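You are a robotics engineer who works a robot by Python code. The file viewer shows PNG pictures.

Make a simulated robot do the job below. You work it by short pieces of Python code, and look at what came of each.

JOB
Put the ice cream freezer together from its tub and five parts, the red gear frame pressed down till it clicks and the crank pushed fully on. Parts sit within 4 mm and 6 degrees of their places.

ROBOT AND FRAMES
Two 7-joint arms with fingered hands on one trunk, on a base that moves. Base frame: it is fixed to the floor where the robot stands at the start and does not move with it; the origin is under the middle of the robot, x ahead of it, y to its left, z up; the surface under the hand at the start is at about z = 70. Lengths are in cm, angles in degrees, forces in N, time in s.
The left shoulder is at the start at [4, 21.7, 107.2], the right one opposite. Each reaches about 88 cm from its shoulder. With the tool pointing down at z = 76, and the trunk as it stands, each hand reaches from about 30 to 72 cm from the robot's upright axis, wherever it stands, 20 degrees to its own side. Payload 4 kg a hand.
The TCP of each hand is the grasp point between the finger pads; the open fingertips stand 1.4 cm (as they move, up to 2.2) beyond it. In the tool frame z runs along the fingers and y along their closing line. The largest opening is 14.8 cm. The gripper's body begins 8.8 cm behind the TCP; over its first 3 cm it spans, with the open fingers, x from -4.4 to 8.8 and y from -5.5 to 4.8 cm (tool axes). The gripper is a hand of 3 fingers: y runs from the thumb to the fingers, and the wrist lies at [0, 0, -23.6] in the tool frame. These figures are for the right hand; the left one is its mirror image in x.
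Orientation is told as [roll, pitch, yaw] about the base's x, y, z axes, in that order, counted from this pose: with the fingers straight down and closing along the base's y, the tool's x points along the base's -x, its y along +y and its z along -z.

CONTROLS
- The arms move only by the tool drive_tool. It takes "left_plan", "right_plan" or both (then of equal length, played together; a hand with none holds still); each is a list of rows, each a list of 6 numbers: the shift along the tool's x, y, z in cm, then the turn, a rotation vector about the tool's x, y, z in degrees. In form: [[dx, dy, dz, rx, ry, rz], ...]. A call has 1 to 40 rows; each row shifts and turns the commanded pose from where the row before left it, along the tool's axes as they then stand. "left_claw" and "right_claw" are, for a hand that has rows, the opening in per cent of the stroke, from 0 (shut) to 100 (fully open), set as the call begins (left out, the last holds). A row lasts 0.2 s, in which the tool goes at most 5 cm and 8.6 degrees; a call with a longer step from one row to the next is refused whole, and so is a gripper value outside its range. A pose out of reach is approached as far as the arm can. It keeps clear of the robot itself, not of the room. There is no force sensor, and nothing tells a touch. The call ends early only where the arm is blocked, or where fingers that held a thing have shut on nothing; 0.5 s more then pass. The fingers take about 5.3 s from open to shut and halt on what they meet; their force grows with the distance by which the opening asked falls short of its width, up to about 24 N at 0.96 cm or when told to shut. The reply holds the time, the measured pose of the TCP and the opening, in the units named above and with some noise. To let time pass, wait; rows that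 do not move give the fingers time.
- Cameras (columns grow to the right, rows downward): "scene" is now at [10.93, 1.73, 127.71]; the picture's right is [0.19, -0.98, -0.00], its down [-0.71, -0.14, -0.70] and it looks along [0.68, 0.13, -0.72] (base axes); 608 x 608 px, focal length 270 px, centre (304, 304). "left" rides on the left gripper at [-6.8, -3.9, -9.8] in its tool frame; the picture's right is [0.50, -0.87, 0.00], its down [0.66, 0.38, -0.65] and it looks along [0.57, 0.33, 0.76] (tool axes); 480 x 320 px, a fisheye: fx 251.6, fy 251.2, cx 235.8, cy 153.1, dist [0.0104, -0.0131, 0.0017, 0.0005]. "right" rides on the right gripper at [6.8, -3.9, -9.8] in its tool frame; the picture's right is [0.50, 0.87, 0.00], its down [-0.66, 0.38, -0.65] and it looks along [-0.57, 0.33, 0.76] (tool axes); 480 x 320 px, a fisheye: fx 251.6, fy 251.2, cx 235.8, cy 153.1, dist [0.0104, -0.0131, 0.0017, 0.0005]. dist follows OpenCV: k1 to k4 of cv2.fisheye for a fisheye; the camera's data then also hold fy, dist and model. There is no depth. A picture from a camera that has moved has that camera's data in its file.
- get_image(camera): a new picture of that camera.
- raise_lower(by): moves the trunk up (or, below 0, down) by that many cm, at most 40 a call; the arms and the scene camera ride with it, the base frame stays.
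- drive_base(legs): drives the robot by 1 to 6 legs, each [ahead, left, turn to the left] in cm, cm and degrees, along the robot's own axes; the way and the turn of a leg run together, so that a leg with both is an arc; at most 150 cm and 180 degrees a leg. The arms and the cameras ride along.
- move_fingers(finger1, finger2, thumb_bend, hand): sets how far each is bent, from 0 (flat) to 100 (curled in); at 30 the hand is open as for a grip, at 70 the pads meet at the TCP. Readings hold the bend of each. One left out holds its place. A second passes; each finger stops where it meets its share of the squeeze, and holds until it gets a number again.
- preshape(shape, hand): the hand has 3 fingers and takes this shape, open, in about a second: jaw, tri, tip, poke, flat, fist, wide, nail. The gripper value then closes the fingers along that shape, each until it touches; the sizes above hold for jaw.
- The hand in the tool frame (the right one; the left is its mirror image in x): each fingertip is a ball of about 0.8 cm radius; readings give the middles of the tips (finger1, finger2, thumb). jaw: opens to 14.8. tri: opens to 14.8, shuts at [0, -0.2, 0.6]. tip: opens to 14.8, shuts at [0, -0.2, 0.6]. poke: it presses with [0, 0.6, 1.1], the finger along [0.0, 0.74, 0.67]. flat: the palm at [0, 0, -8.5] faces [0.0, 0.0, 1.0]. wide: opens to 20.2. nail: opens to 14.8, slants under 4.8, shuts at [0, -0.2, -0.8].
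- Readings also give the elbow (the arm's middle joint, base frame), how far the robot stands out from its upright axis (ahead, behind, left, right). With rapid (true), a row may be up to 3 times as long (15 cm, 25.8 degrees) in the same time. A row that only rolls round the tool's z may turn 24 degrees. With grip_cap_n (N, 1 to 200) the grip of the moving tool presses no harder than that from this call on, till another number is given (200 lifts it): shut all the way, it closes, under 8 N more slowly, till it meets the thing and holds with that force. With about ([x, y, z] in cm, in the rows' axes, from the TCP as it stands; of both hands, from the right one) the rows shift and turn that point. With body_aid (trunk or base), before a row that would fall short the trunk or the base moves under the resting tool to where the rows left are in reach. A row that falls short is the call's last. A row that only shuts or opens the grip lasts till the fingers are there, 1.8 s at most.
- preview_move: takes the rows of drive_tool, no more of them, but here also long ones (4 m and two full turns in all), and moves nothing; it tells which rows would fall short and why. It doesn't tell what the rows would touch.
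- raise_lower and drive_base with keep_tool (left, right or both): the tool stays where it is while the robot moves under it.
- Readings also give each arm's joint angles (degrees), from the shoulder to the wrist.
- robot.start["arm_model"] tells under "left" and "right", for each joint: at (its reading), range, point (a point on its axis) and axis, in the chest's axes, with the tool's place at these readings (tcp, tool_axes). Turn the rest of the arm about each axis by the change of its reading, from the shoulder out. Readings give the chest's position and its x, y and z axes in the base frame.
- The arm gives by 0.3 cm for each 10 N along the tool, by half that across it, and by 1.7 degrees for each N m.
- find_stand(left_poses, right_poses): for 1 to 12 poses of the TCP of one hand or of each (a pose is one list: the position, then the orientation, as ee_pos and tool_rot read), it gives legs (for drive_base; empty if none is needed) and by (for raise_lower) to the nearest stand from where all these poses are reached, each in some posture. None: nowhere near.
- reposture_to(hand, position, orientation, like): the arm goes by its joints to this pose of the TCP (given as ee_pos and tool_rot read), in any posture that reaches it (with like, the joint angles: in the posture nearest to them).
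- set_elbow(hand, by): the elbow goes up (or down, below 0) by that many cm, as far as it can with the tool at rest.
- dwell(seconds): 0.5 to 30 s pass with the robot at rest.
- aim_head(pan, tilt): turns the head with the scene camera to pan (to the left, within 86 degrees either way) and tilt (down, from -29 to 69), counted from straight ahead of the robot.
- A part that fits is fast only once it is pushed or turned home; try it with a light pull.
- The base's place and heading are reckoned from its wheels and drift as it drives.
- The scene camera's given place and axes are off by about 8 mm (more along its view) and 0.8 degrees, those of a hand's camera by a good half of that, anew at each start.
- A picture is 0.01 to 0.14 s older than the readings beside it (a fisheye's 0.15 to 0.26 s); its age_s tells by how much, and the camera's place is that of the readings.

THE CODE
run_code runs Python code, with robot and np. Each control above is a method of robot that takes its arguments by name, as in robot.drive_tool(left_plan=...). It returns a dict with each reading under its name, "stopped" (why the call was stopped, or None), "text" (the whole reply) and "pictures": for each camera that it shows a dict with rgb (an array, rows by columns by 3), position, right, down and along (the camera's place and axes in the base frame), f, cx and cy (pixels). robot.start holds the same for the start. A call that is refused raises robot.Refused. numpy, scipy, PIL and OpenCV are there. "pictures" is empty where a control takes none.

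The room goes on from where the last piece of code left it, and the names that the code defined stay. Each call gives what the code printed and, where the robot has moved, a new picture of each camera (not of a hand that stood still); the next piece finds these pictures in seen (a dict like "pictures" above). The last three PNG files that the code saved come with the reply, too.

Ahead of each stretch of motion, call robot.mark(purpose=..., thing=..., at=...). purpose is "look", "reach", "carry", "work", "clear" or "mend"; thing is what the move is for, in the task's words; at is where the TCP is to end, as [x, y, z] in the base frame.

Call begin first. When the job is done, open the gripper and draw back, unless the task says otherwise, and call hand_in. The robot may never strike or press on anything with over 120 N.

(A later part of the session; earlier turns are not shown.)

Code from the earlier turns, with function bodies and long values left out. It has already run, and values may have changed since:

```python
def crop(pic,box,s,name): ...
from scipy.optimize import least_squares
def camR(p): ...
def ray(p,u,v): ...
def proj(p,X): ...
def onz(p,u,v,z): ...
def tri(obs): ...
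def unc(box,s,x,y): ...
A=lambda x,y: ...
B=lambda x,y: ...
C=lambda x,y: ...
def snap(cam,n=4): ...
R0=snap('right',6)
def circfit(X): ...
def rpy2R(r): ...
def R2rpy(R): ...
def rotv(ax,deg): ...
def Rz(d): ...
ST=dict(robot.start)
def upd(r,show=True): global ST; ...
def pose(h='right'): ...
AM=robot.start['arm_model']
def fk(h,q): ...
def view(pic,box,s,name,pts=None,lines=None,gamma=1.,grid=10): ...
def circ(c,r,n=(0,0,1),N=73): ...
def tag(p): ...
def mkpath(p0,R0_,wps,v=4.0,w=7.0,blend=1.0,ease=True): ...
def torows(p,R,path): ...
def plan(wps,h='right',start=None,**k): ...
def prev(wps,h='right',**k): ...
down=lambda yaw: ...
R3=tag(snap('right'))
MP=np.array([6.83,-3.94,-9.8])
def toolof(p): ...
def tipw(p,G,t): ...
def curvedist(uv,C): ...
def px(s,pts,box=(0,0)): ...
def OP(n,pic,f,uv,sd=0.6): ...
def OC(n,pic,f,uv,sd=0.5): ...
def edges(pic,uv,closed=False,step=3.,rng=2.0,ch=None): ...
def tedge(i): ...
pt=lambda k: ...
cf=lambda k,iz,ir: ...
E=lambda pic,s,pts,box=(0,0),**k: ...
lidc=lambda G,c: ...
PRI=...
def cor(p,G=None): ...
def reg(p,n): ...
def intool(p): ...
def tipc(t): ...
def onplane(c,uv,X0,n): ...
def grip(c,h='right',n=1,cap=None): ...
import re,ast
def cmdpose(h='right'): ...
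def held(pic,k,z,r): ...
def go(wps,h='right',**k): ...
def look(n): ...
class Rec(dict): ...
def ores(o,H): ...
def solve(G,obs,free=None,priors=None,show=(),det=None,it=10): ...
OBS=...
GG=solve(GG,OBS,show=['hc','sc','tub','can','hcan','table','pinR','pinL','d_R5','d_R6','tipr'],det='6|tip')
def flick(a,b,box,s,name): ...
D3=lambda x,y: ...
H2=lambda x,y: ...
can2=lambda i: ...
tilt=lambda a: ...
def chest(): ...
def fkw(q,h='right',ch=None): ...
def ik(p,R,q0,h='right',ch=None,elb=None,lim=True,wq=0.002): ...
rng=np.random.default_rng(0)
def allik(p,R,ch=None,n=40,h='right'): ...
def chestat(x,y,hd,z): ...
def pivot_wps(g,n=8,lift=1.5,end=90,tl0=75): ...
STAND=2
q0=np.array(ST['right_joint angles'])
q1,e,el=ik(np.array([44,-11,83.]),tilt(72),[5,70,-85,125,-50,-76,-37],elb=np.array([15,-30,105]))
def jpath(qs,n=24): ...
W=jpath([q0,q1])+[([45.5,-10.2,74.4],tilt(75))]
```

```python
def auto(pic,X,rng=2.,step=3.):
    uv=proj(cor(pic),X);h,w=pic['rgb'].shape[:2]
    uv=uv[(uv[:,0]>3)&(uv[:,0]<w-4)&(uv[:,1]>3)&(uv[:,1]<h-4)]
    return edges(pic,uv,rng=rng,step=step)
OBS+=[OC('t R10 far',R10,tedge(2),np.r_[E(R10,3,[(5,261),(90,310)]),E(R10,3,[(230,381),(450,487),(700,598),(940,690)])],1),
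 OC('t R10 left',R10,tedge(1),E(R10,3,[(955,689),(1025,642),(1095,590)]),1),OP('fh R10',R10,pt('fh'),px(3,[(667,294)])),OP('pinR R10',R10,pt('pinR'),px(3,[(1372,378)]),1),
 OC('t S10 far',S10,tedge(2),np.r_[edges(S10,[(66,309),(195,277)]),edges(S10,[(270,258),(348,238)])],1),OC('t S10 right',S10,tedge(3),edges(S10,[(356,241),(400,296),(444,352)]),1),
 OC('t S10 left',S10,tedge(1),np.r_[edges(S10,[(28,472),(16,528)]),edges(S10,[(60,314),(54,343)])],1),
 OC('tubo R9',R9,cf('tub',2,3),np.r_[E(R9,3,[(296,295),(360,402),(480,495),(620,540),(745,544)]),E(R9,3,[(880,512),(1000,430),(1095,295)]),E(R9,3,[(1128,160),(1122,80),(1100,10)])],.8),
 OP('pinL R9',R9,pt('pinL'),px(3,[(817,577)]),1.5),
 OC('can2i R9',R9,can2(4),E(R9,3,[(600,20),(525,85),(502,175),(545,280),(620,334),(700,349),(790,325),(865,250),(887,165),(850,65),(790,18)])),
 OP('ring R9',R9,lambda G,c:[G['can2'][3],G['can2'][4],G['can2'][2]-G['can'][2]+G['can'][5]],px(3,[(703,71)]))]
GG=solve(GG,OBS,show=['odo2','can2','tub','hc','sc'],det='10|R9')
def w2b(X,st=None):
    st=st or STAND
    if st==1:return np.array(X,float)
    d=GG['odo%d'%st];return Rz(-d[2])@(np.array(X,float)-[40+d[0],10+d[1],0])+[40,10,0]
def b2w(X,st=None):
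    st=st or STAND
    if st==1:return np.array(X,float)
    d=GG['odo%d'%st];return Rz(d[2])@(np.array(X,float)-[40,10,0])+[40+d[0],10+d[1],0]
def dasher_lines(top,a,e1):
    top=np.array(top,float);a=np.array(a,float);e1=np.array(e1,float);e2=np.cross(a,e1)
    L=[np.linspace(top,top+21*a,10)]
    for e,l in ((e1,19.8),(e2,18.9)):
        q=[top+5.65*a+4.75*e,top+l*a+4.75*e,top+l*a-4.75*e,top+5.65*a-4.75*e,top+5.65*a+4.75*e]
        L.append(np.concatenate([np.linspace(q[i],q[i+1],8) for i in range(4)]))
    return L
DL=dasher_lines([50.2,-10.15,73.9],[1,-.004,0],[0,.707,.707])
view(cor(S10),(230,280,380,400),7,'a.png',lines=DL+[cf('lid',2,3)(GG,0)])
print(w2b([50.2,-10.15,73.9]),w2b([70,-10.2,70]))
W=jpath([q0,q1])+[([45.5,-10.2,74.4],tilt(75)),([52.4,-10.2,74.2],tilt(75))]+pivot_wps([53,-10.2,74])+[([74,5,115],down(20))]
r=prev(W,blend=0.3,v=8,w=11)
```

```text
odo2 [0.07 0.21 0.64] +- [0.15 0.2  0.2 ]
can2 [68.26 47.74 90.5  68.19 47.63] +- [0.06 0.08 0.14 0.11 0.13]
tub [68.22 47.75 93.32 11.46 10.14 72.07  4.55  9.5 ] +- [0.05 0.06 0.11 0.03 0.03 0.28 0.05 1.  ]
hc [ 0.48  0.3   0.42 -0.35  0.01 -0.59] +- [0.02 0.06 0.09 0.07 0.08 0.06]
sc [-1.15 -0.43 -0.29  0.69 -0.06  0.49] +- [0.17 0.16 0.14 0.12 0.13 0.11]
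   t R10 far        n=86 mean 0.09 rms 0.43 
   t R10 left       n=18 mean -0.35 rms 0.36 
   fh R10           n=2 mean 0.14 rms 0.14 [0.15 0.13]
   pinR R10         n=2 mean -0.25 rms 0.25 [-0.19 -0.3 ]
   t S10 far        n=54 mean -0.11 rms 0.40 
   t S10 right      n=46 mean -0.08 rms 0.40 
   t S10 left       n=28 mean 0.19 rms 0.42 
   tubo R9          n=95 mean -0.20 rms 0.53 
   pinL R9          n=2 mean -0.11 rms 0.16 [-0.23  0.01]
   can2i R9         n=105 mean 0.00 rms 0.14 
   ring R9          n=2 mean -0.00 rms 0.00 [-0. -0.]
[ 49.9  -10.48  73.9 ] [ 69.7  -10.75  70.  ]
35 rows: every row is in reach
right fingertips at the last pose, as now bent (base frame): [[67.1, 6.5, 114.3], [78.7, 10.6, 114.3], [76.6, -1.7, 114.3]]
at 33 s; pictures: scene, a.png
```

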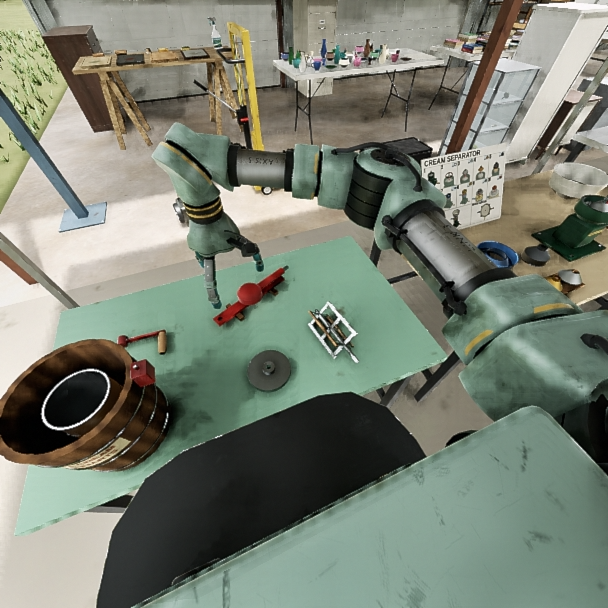

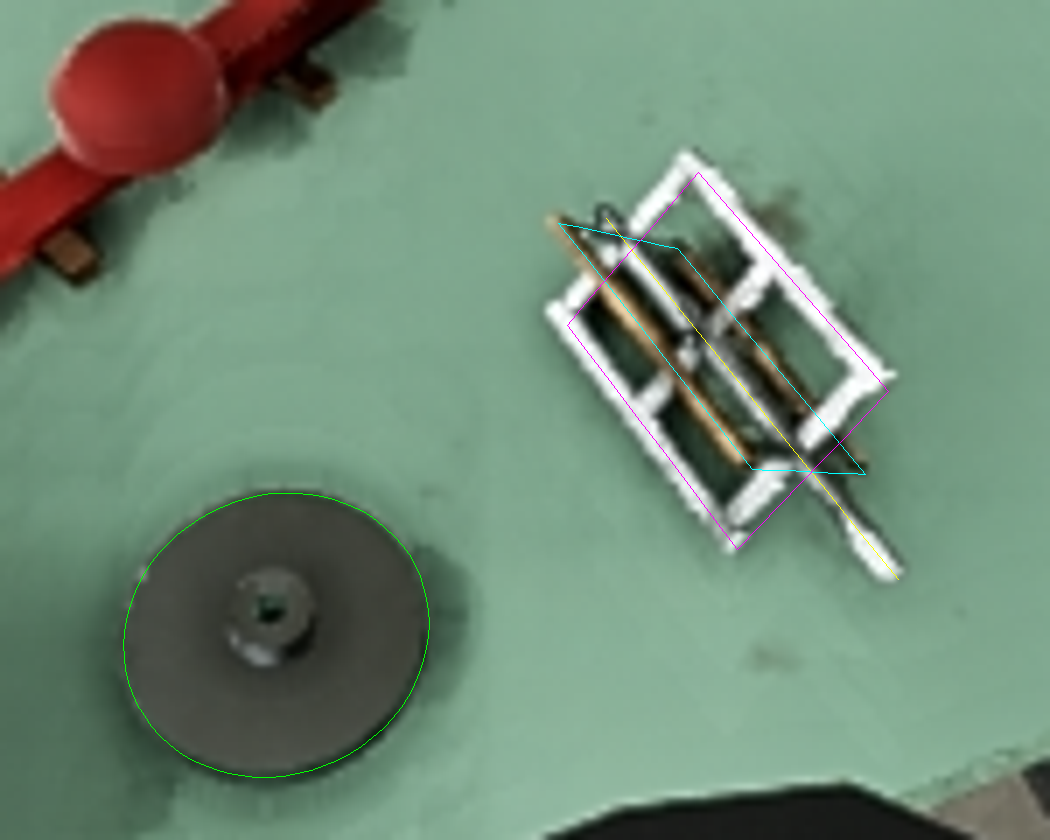

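```python
RG=Rz(-0.85)@tilt(75);PG0=np.array([46.3,-10.43,74.3])
q1,e,el=ik(PG0,RG,[5,59,-85,107,-58,-76,-30],elb=np.array([16,-28,101]))
p0=pose()[0];W=[]
for s in np.linspace(0,1,25)[1:]:
    q=q0+(q1-q0)*s
    X=(1-s)**3*p0+3*s*(1-s)**2*np.array([64,9,92])+3*s*s*(1-s)*np.array([46,-7,86])+s**3*PG0
    r=least_squares(lambda d:np.r_[fkw(q+np.r_[d,0,0,0])[0]-X,d*.01],np.zeros(4))
    W.append(fkw(q+np.r_[r.x,0,0,0])[:2])
W[-1]=(PG0,RG)
for p,R in W[2::3]:print(p,R[:,2],p+R@MP)
r=prev(W+[([52.2,-10.5,74.1],RG)]+pivot_wps([52.8,-10.5,74])+[([74,5,115],down(20))],blend=.3,v=8,w=11)
r2=prev(W,blend=.3)
if 'every row' in r['text'] and 'every row' in r2['text']:
    go(W,blend=.3,claw=23)
    look(11)
    view(cor(R11),(0,0,480,320),3,'a.png',lines=DL);view(cor(S11),(290,280,440,400),7,'b.png',lines=DL)
```

```text
[68.78 10.63 97.82] [ 0.12  0.25 -0.96] [ 63.35   1.88 105.05]
[64.69  7.91 94.72] [ 0.19  0.51 -0.84] [61.49 -3.58 98.71]
[60.35  4.61 91.7 ] [ 0.3   0.67 -0.68] [58.16 -7.71 93.04]
[56.08  1.01 88.67] [ 0.45  0.71 -0.54] [ 53.82 -11.37  88.73]
[52.21 -2.59 85.52] [ 0.62  0.64 -0.46] [ 49.11 -14.78  85.78]
[49.07 -5.89 82.14] [ 0.77  0.48 -0.41] [ 44.56 -17.51  83.85]
[46.99 -8.6  78.43] [ 0.9   0.26 -0.36] [ 40.58 -18.68  82.38]
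[ 46.3  -10.43  74.3 ] [ 0.97 -0.01 -0.26] [ 37.75 -17.13  80.64]
32 rows: every row is in reach
right fingertips at the last pose, as now bent (base frame): [[67.0, 6.4, 114.3], [78.7, 10.6, 114.3], [76.6, -1.7, 114.3]]
27 rows: every row is in reach
right fingertips at the last pose, as now bent (base frame): [[46.0, -16.6, 70.5], [46.2, -4.2, 70.6], [48.9, -10.4, 81.0]]
t 38.6 stopped: None
  right_ee_pos [46.33, -10.56, 74.42]
  right_tool_rot [-75.2, 0.1, 89.3]
  right_grip_width 3.32
  right_bend [61.0, 61.0, 61.0]
  right_joint angles [-11.5, 56.5, -62.1, 107.2, -67.2, -63.6, -36.1]
  right_elbow [11.36, -26.03, 99.88]
  robot x, y, heading [19.24, 23.82, -10.0]
  chest position [19.44, 23.89, 122.11]
  rows 27 err [ 0.03 -0.13  0.12] [-0.1  -0.2   0.15]
  cam tcp [ 46.36 -10.49  74.37] [-75.2    0.1   89.37]
at 39 s; pictures: scene, right, a.png, b.png
```

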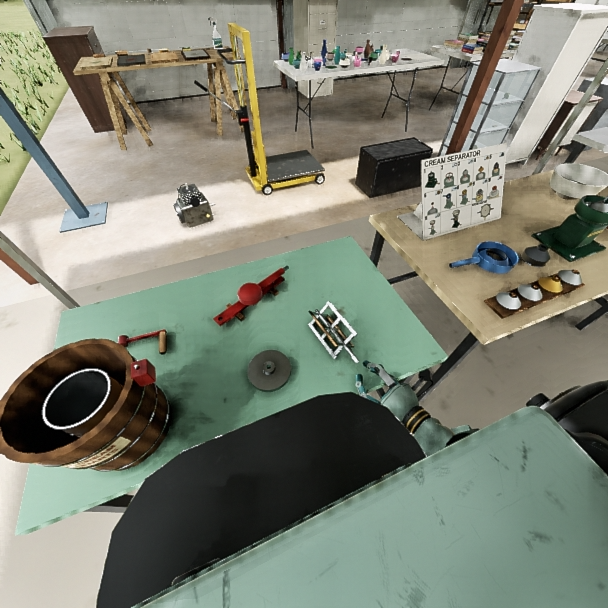

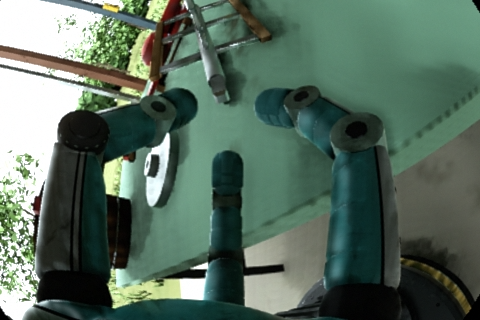

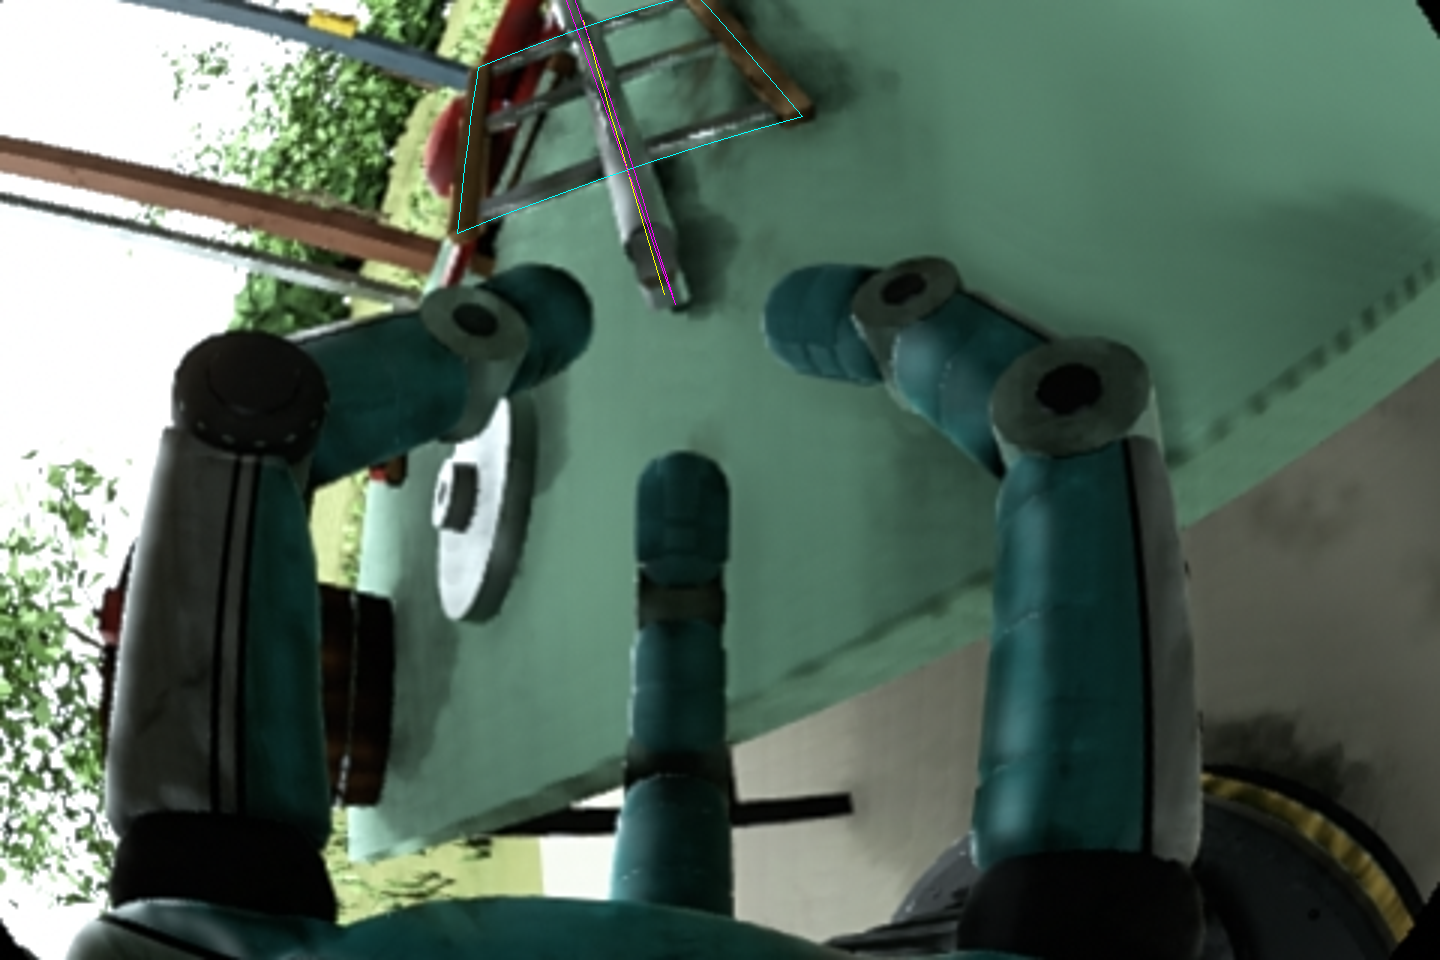

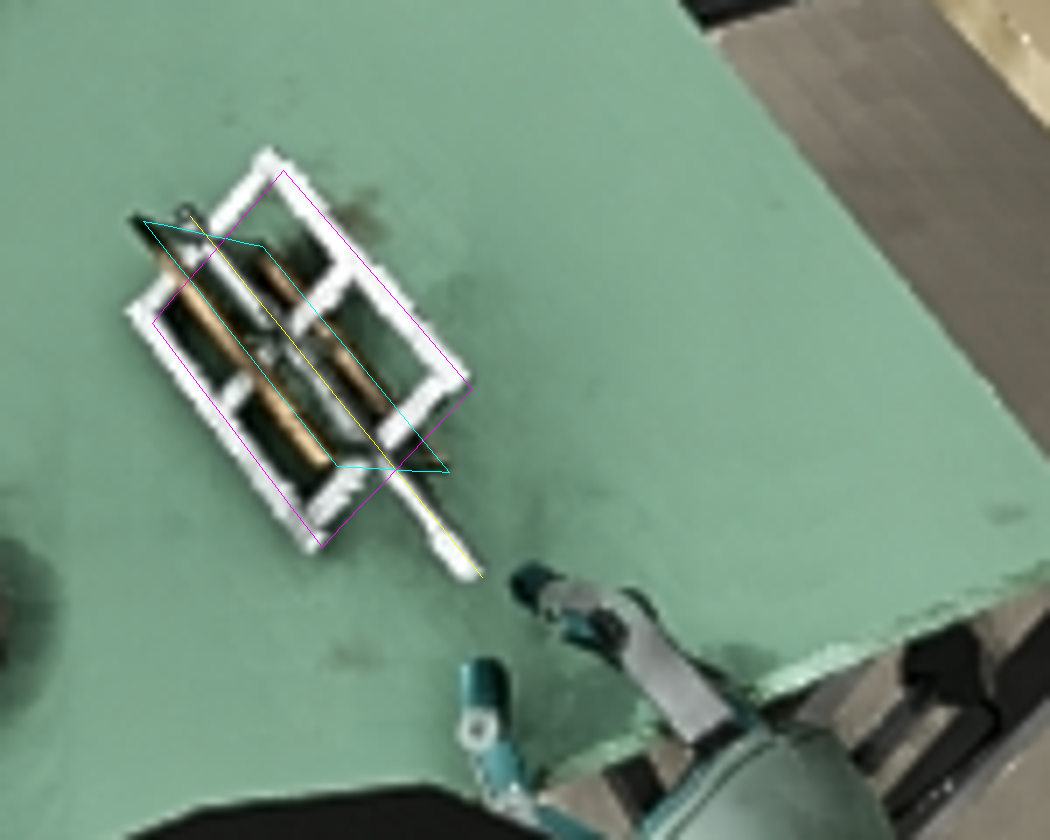

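```python
OBS+=[OC('lid S11',S11,cf('lid',2,3),auto(S11,circ([*GG['lid'][:2],GG['lid'][2]],GG['lid'][3])[30:67],rng=1.5)),OC('lid S10',S10,cf('lid',2,3),auto(S10,circ([*GG['lid'][:2],GG['lid'][2]],GG['lid'][3])[30:67],rng=1.5)),
 OC('t S11 far',S11,tedge(2),edges(S11,[(66,309),(195,277),(348,238)]),1),OC('t S11 right',S11,tedge(3),edges(S11,[(356,241),(400,296),(444,352)]),1),
 OP('lidh R11',R11,lidc,px(3,[(443,493)]),1),
 OC('tip1b',intool(R11),tipc(R11['tips'][0]),E(R11,3,[(810,267),(778,285),(764,322),(775,356),(800,373)])),
 OC('tip2b',intool(R11),tipc(R11['tips'][1]),E(R11,3,[(638,490),(652,462),(683,451),(714,462),(728,490)])),
 OC('tip3b',intool(R11),tipc(R11['tips'][2]),E(R11,3,[(545,265),(577,283),(593,320),(582,354),(560,372)]))]
GG=solve(GG,OBS,show=['odo2','hc','sc','tipr','lid'],det='11|tip')
X,e=tri([(cor(R11),*px(3,[(656,274)])[0]),(cor(S11),*px(7,[(470,574)],(290,280))[0]),(cor(R3),*D3(980,540))]);print(X,e,w2b(X))
view(cor(R11),(140,0,290,120),8,'a.png',gamma=.6,lines=[circ([x,-10.1,73.95],.55,[1,0,0]) for x in (50.3,52.1,55.9)])
view(R11,(125,120,205,220),8,'b.png',gamma=.7)
```

```text
odo2 [-0.    0.19  0.54] +- [0.11 0.14 0.17]
hc [ 0.48  0.39  0.24 -0.34  0.03 -0.54] +- [0.02 0.04 0.05 0.06 0.08 0.05]
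sc [-1.07 -0.5  -0.49  0.7  -0.08  0.5 ] +- [0.15 0.14 0.12 0.11 0.12 0.1 ]
tipr [ 0.86  0.12 -0.  ] +- [0.01 0.02 0.06]
lid [62.58 11.19 71.37  6.14 72.73] +- [0.07 0.07 0.12 0.03 0.13]
   tip1             n=11 mean -0.03 rms 0.37 
   tip2             n=10 mean -0.17 rms 0.42 
   tip3             n=11 mean 0.07 rms 0.30 
   lid S11          n=20 mean -0.13 rms 0.49 
   t S11 far        n=83 mean -0.08 rms 0.37 
   t S11 right      n=46 mean -0.20 rms 0.44 
   lidh R11         n=2 mean -1.09 rms 1.40 [-1.96 -0.23]
   tip1b            n=15 mean -0.45 rms 1.11 
   tip2b            n=14 mean 0.55 rms 0.71 
   tip3b            n=15 mean 0.03 rms 0.77 
[ 50.26 -10.33  74.11] [0.14, 0.37, 0.34] [ 50.06 -10.61  74.11]
at 39 s; pictures: a.png, b.png
```

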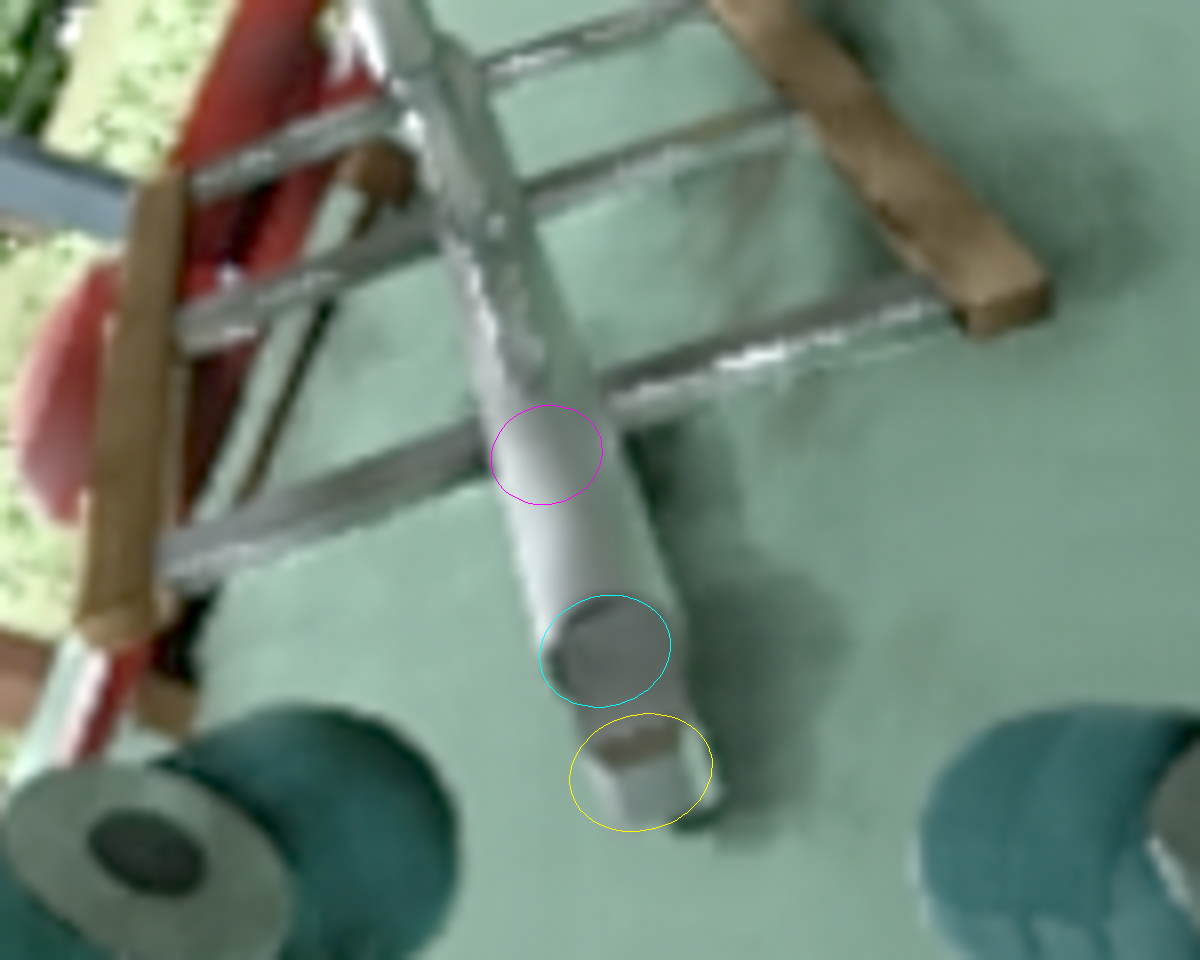

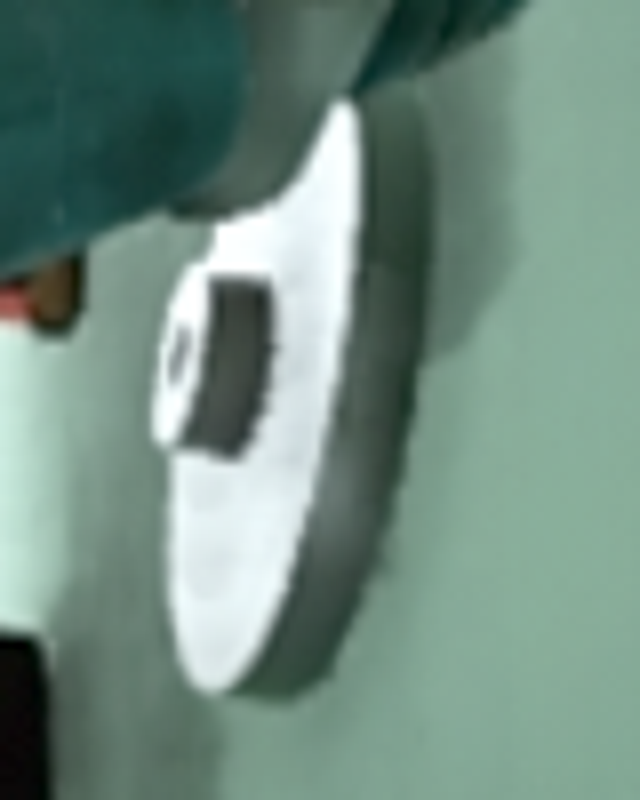

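```python
def nomtips(w): r=w/2+.8;return np.array([[.866*r,.5*r,.6],[-.866*r,.5*r,.6],[0,-r,.6]])
print(R11['tips'],nomtips(3.36))
for o in OBS:
    if re.match(r'tip\db',o['n']):o['f']=tipc(nomtips(3.36)[int(o['n'][3])-1])
    if o['n'].startswith('tip'):o['w']=0.6
OBS+=[OC('lid R11',R11,cf('lid',2,3),E(R11,8,[(350,105),(360,220),(345,380),(305,540),(255,660),(210,694),(178,650),(168,540)],(125,120))),
 OC('lidb R11',R11,lambda G,c:circ([*G['lid'][:2],G['table'][5]],G['lid'][3]),E(R11,8,[(432,190),(420,380),(385,540),(335,665)],(125,120)))]
GG=solve(GG,OBS,show=['odo2','hc','sc','tipr','lid','d_R11'],det='11|tip')
X,e=tri([(cor(R11),*px(8,[(650,780)],(140,0))[0]),(cor(S11),*px(7,[(470,574)],(290,280))[0]),(cor(R3),*D3(980,540)),(cor(R0),*px(8,[(582,103)],(90,5))[0])]);print(X,e,w2b(X))
X=onz(cor(R11),*px(8,[(615,648)],(140,0))[0],73.9);print(X,w2b(X))
X=onplane(cor(R11),px(8,[(615,648)],(140,0))[0],[52,0,0],[1,0,0]);print(X,w2b(X))
```

```text
[[ 2.07  1.21  0.61]
 [-2.15  1.28  0.55]
 [ 0.04 -2.5   0.61]] [[ 2.15  1.24  0.6 ]
 [-2.15  1.24  0.6 ]
 [ 0.   -2.48  0.6 ]]
odo2 [-0.05  0.27  0.52] +- [0.11 0.14 0.17]
hc [ 0.5   0.3   0.4  -0.4  -0.1  -0.48] +- [0.03 0.05 0.07 0.07 0.09 0.08]
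sc [-1.12 -0.43 -0.33  0.69 -0.06  0.58] +- [0.16 0.14 0.13 0.11 0.12 0.11]
tipr [0.87 0.08 0.09] +- [0.02 0.03 0.06]
lid [62.61 11.25 71.2   6.13 72.59] +- [0.07 0.07 0.09 0.02 0.12]
d_R11 [ 0.01  0.01  0.07  0.1  -0.05  0.  ] +- [0.07 0.07 0.06 0.09 0.1  0.09]
   tip1             n=11 mean -0.15 rms 0.61 
   tip2             n=10 mean -0.08 rms 0.43 
   tip3             n=11 mean 0.38 rms 0.48 
   lid S11          n=20 mean -0.13 rms 0.49 
   t S11 far        n=83 mean -0.07 rms 0.37 
   t S11 right      n=46 mean -0.16 rms 0.42 
   lidh R11         n=2 mean -0.14 rms 0.26 [-0.36  0.08]
   tip1b            n=15 mean 0.05 rms 0.57 
   tip2b            n=14 mean -0.13 rms 0.49 
   tip3b            n=15 mean -0.09 rms 0.54 
   lid R11          n=33 mean 0.17 rms 0.28 
   lidb R11         n=20 mean -0.09 rms 0.27 
[ 50.17 -10.09  73.87] [0.11, 0.29, 0.41, 0.11] [ 50.03 -10.46  73.87]
[ 52.19 -10.04  73.9 ] [ 52.05 -10.42  73.9 ]
[ 52.   -10.13  73.98] [ 51.86 -10.51  73.98]
at 39 s; pictures: none, as the robot has not moved
```

```python
g=np.array([53.1,-10.47,73.9])
go([(g-0.6*RG[:,2]+[0,0.05,-0.05],RG)],v=2.5)
grip(0)
look(12)
view(cor(R12),(0,0,480,320),3,'a.png',lines=DL);flick(S11,S12,(290,280,440,400),7,'b.png')
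```

```text
t 39.9 stopped: None
  right_ee_pos [52.5, -10.49, 74.3]
  right_tool_rot [-75.0, 0.0, 89.2]
  right_grip_width 3.32
  right_bend [61.0, 61.0, 61.0]
  right_joint angles [-3.8, 53.2, -61.0, 104.2, -62.8, -56.3, -42.1]
  right_elbow [14.28, -25.36, 97.97]
  robot x, y, heading [19.24, 23.82, -10.0]
  chest position [19.45, 23.89, 122.11]
  rows 4 err [-0.02 -0.08  0.29] [-0.   -0.    0.05]
t 41.4 stopped: None
  right_ee_pos [52.5, -10.47, 74.31]
  right_tool_rot [-75.0, 0.0, 89.2]
  right_grip_width 0.76
  right_bend [69.0, 68.0, 68.0]
  right_joint angles [-3.8, 53.2, -61.0, 104.3, -62.7, -56.3, -42.2]
  right_elbow [14.28, -25.36, 97.97]
  robot x, y, heading [19.24, 23.82, -10.0]
  chest position [19.46, 23.88, 122.11]
  tips [[0.78, 0.51, 0.61], [-1.12, 0.6, 0.61], [-0.03, -1.11, 0.51]]
  cam tcp [ 52.63 -10.39  74.17] [-75.09   0.03  89.25]
at 41 s; pictures: scene, right, a.png, b.png
```

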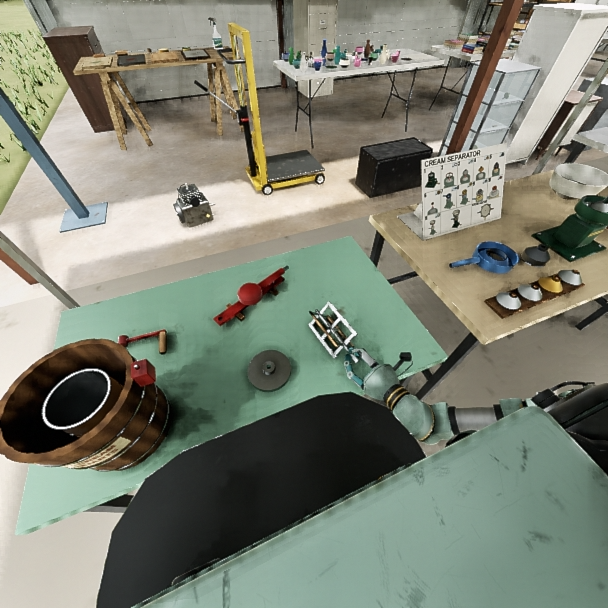

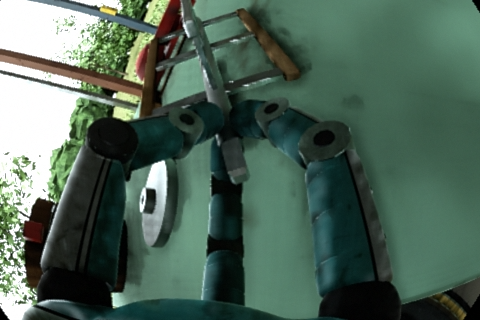

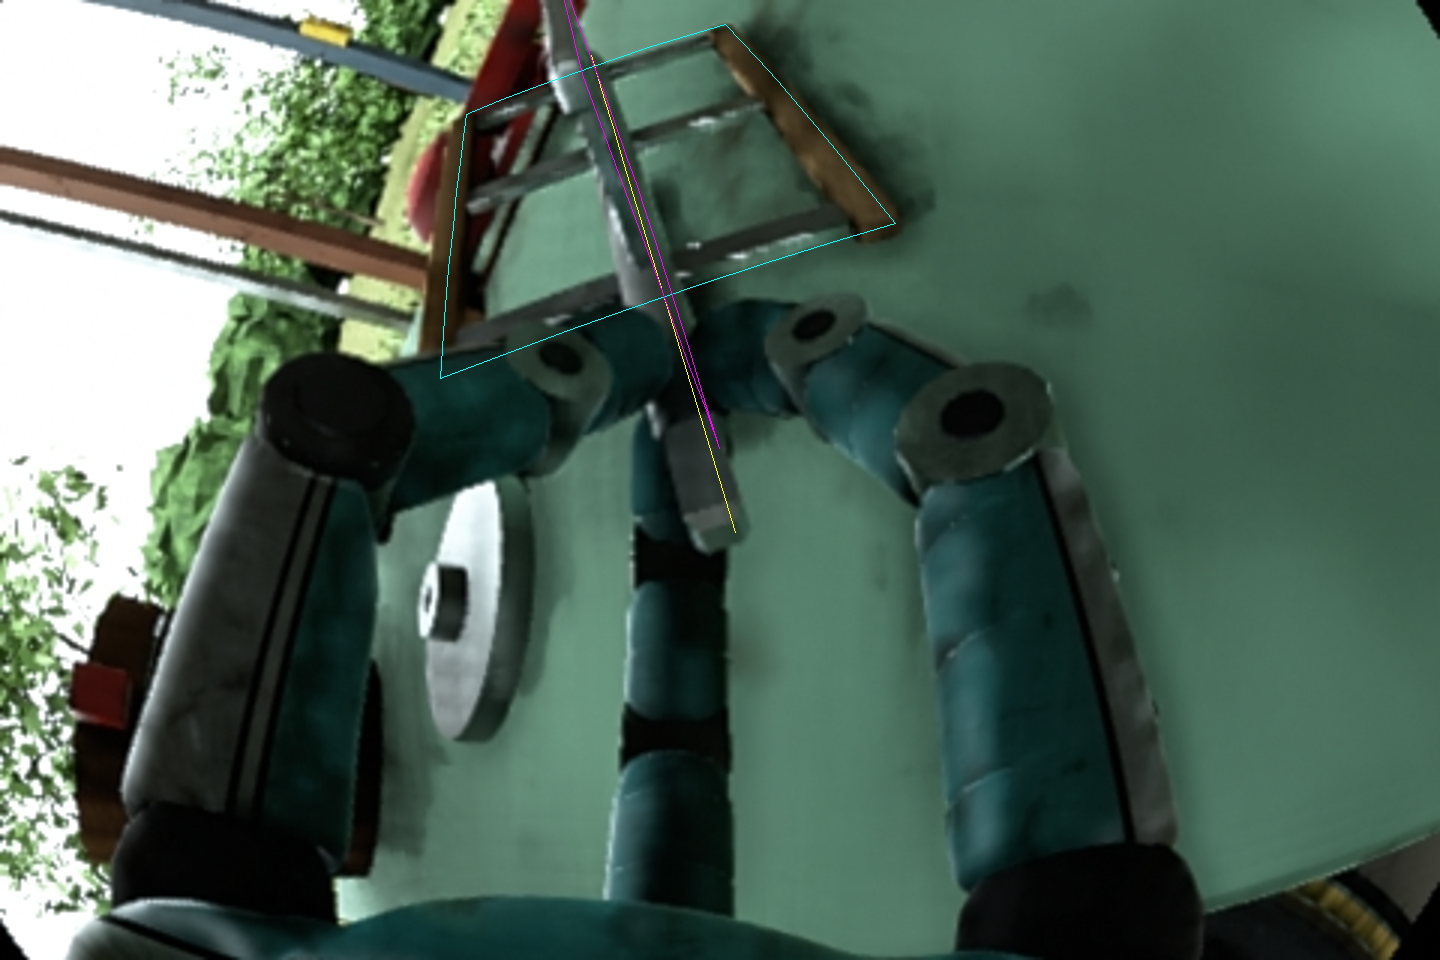

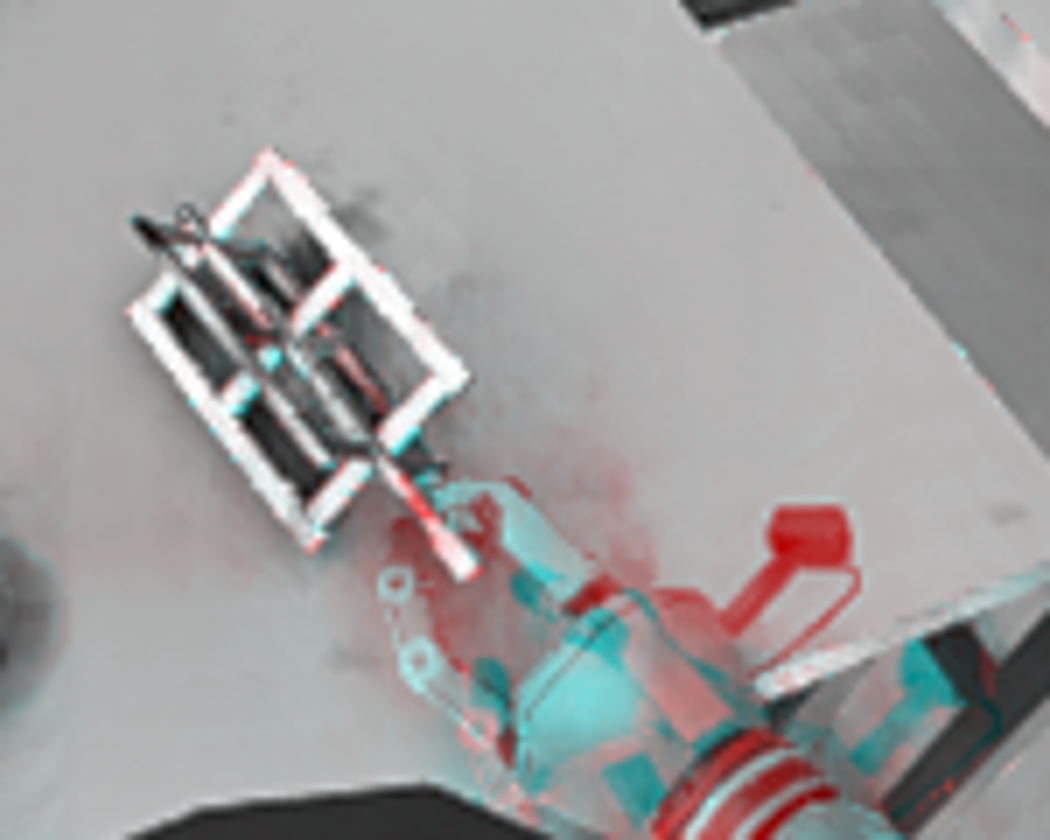

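```python
robot.mark(purpose='carry',thing='dasher',at=[68.2,47.7,92.2])
PW=pivot_wps([53.1,-10.47,74.0],n=8,lift=2.0)
go(PW[:4],w=5,blend=.5)
look(13)
flick(R12,R13,(0,0,480,320),3,'a.png');view(S13,(290,260,440,400),7,'b.png')
print(ST['right_fingertips'])
```

```text
t 43.7 stopped: None
  right_ee_pos [60.59, -10.52, 86.71]
  right_tool_rot [-37.3, -0.1, 90.1]
  right_grip_width 0.76
  right_bend [70.0, 68.0, 68.0]
  right_joint angles [39.2, 62.0, -64.2, 129.6, 50.9, -79.0, -97.7]
  right_elbow [27.08, -31.12, 107.58]
  robot x, y, heading [19.24, 23.82, -10.0]
  chest position [19.5, 23.83, 122.2]
  rows 9 err [ 0.08 -0.05  0.14] [0.1 0.2 0.1]
  cam tcp [ 60.57 -10.42  86.58] [-37.28  -0.13  90.09]
[[0.95, 0.37, 0.55], [-1.05, 0.63, 0.42], [-0.03, -1.11, 0.51]]
at 44 s; pictures: scene, right, a.png, b.png
```

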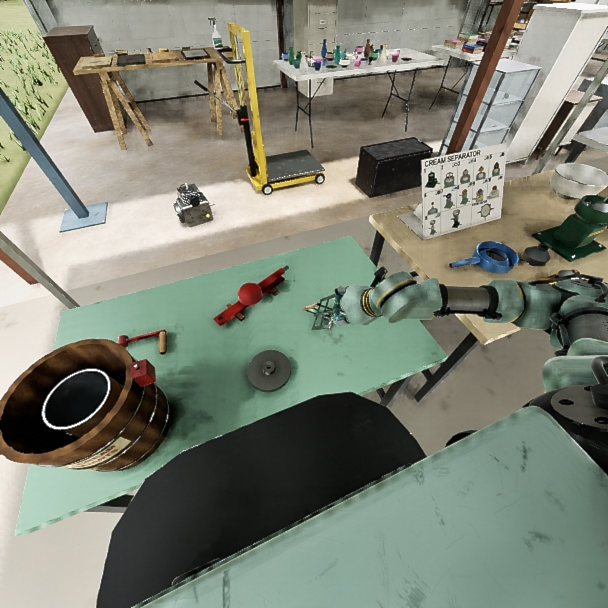

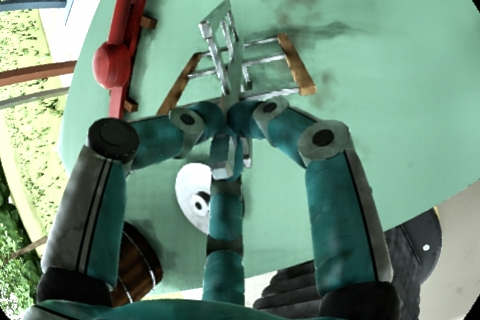

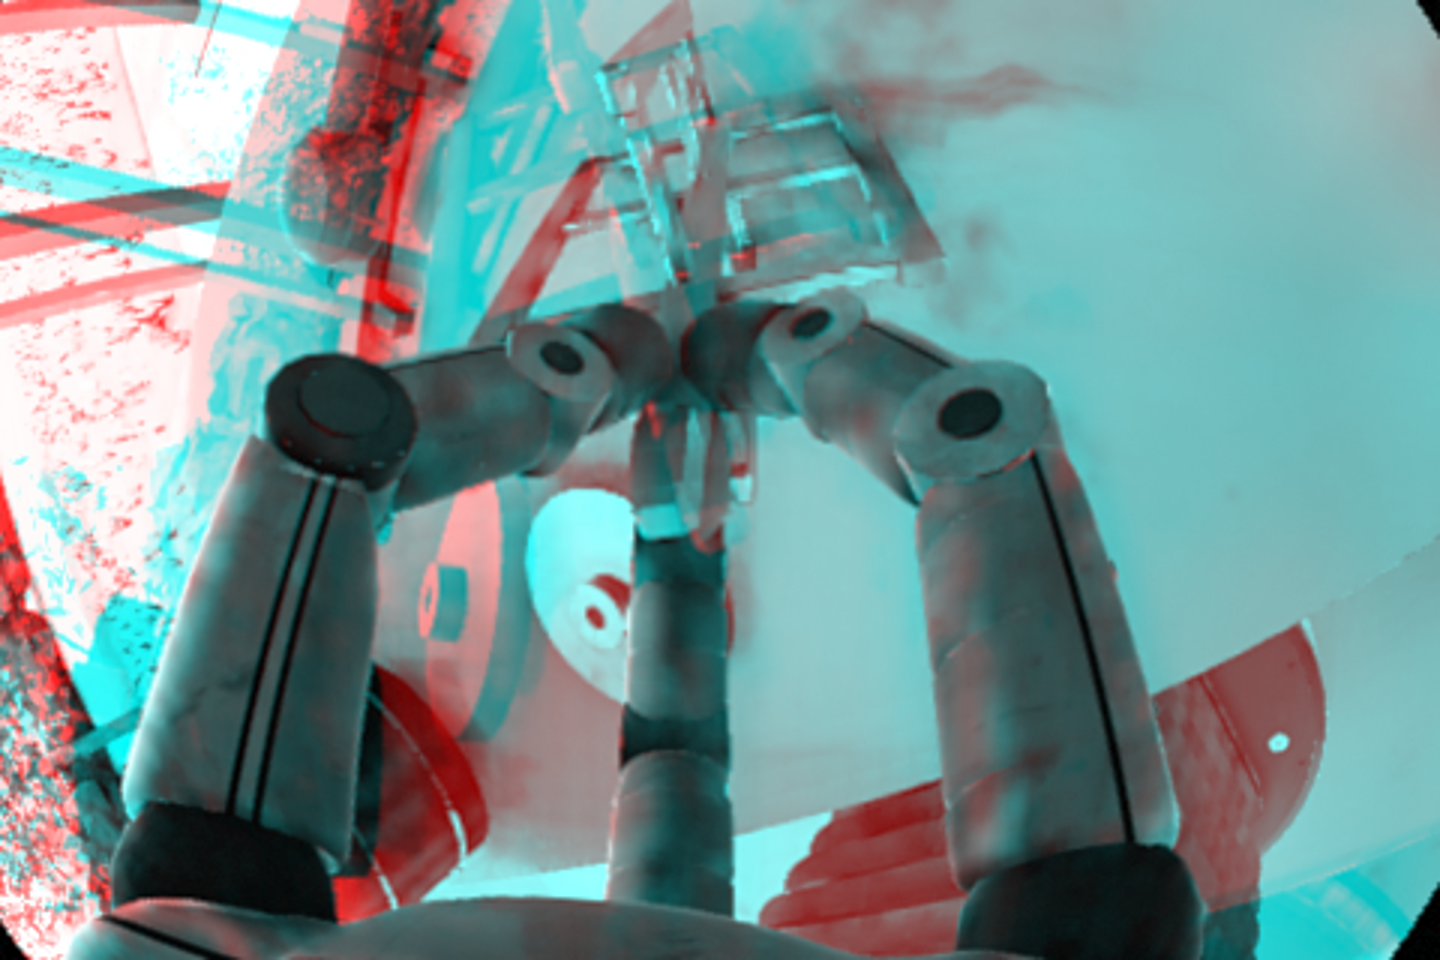

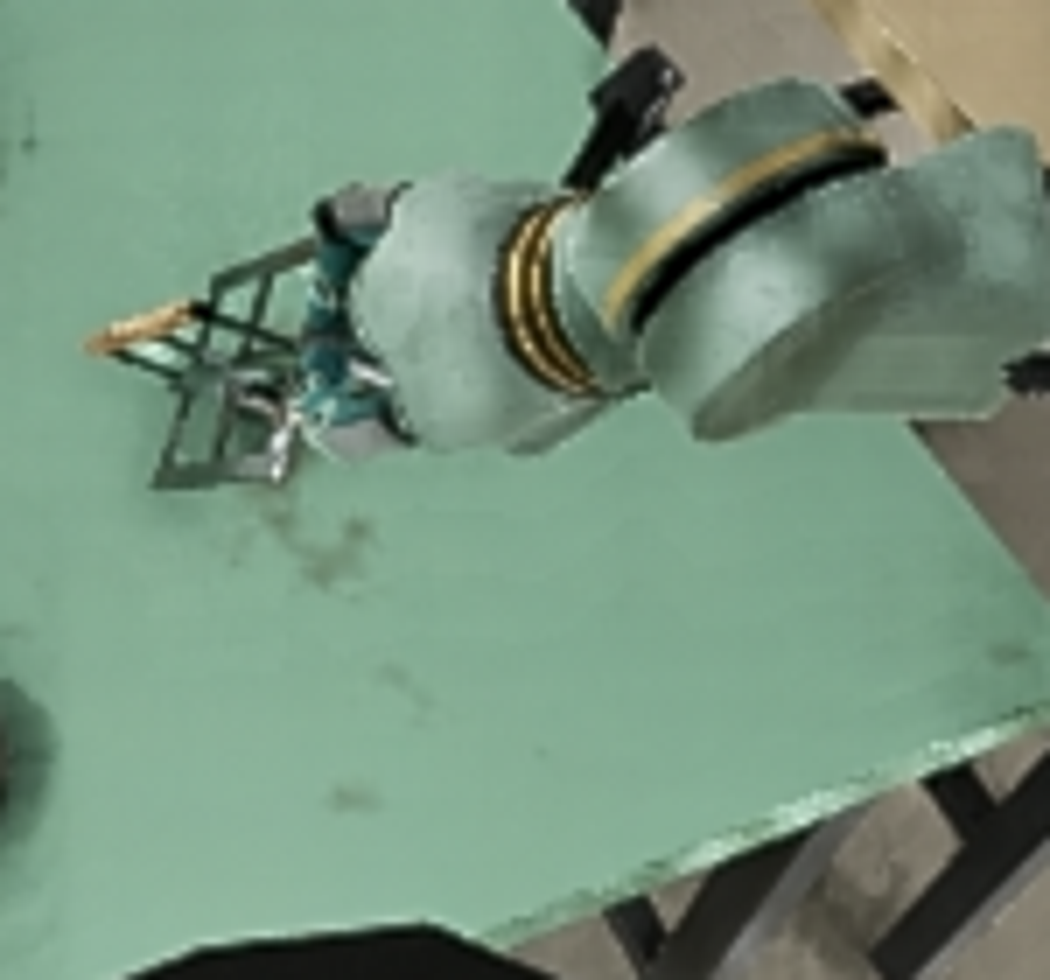

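```python
W=[([64,-10,90],tilt(26)),([68,-8,95],tilt(10)),([70,-3,102],tilt(0)),([72.2,12.3,115.5],down(86.3))]
r=prev(W,w=5.5,v=3.5)
if 'every row' in r['text']:
    go(W,w=5.5,v=3.5)
    look(14)
    view(R14,(120,0,360,200),5,'a.png',gamma=.7);view(S14,(100,130,300,380),4,'b.png')
    print(ST['right_fingertips'])
```

```text
15 rows: every row is in reach
right fingertips at the last pose, as now bent (base frame): [[71.7, 11.5, 114.9], [71.6, 13.4, 114.9], [73.1, 12.3, 114.9]]
t 47.9 stopped: None
  right_ee_pos [72.19, 12.24, 115.57]
  right_tool_rot [-0.2, -0.1, 86.5]
  right_grip_width 0.81
  right_bend [70.0, 68.0, 68.0]
  right_joint angles [106.7, 10.0, -85.7, 71.2, 148.5, -127.3, -78.1]
  right_elbow [53.37, -7.48, 132.84]
  robot x, y, heading [19.24, 23.82, -10.0]
  chest position [19.57, 23.91, 122.04]
  rows 15 err [-0.01 -0.06  0.07] [ 0.09 -0.21  0.2 ]
  cam tcp [ 72.12  12.33 115.43] [-0.14  0.05 86.51]
[[0.81, 0.53, 0.52], [-1.07, 0.57, 0.59], [-0.03, -1.11, 0.51]]
at 48 s; pictures: scene, right, a.png, b.png
```

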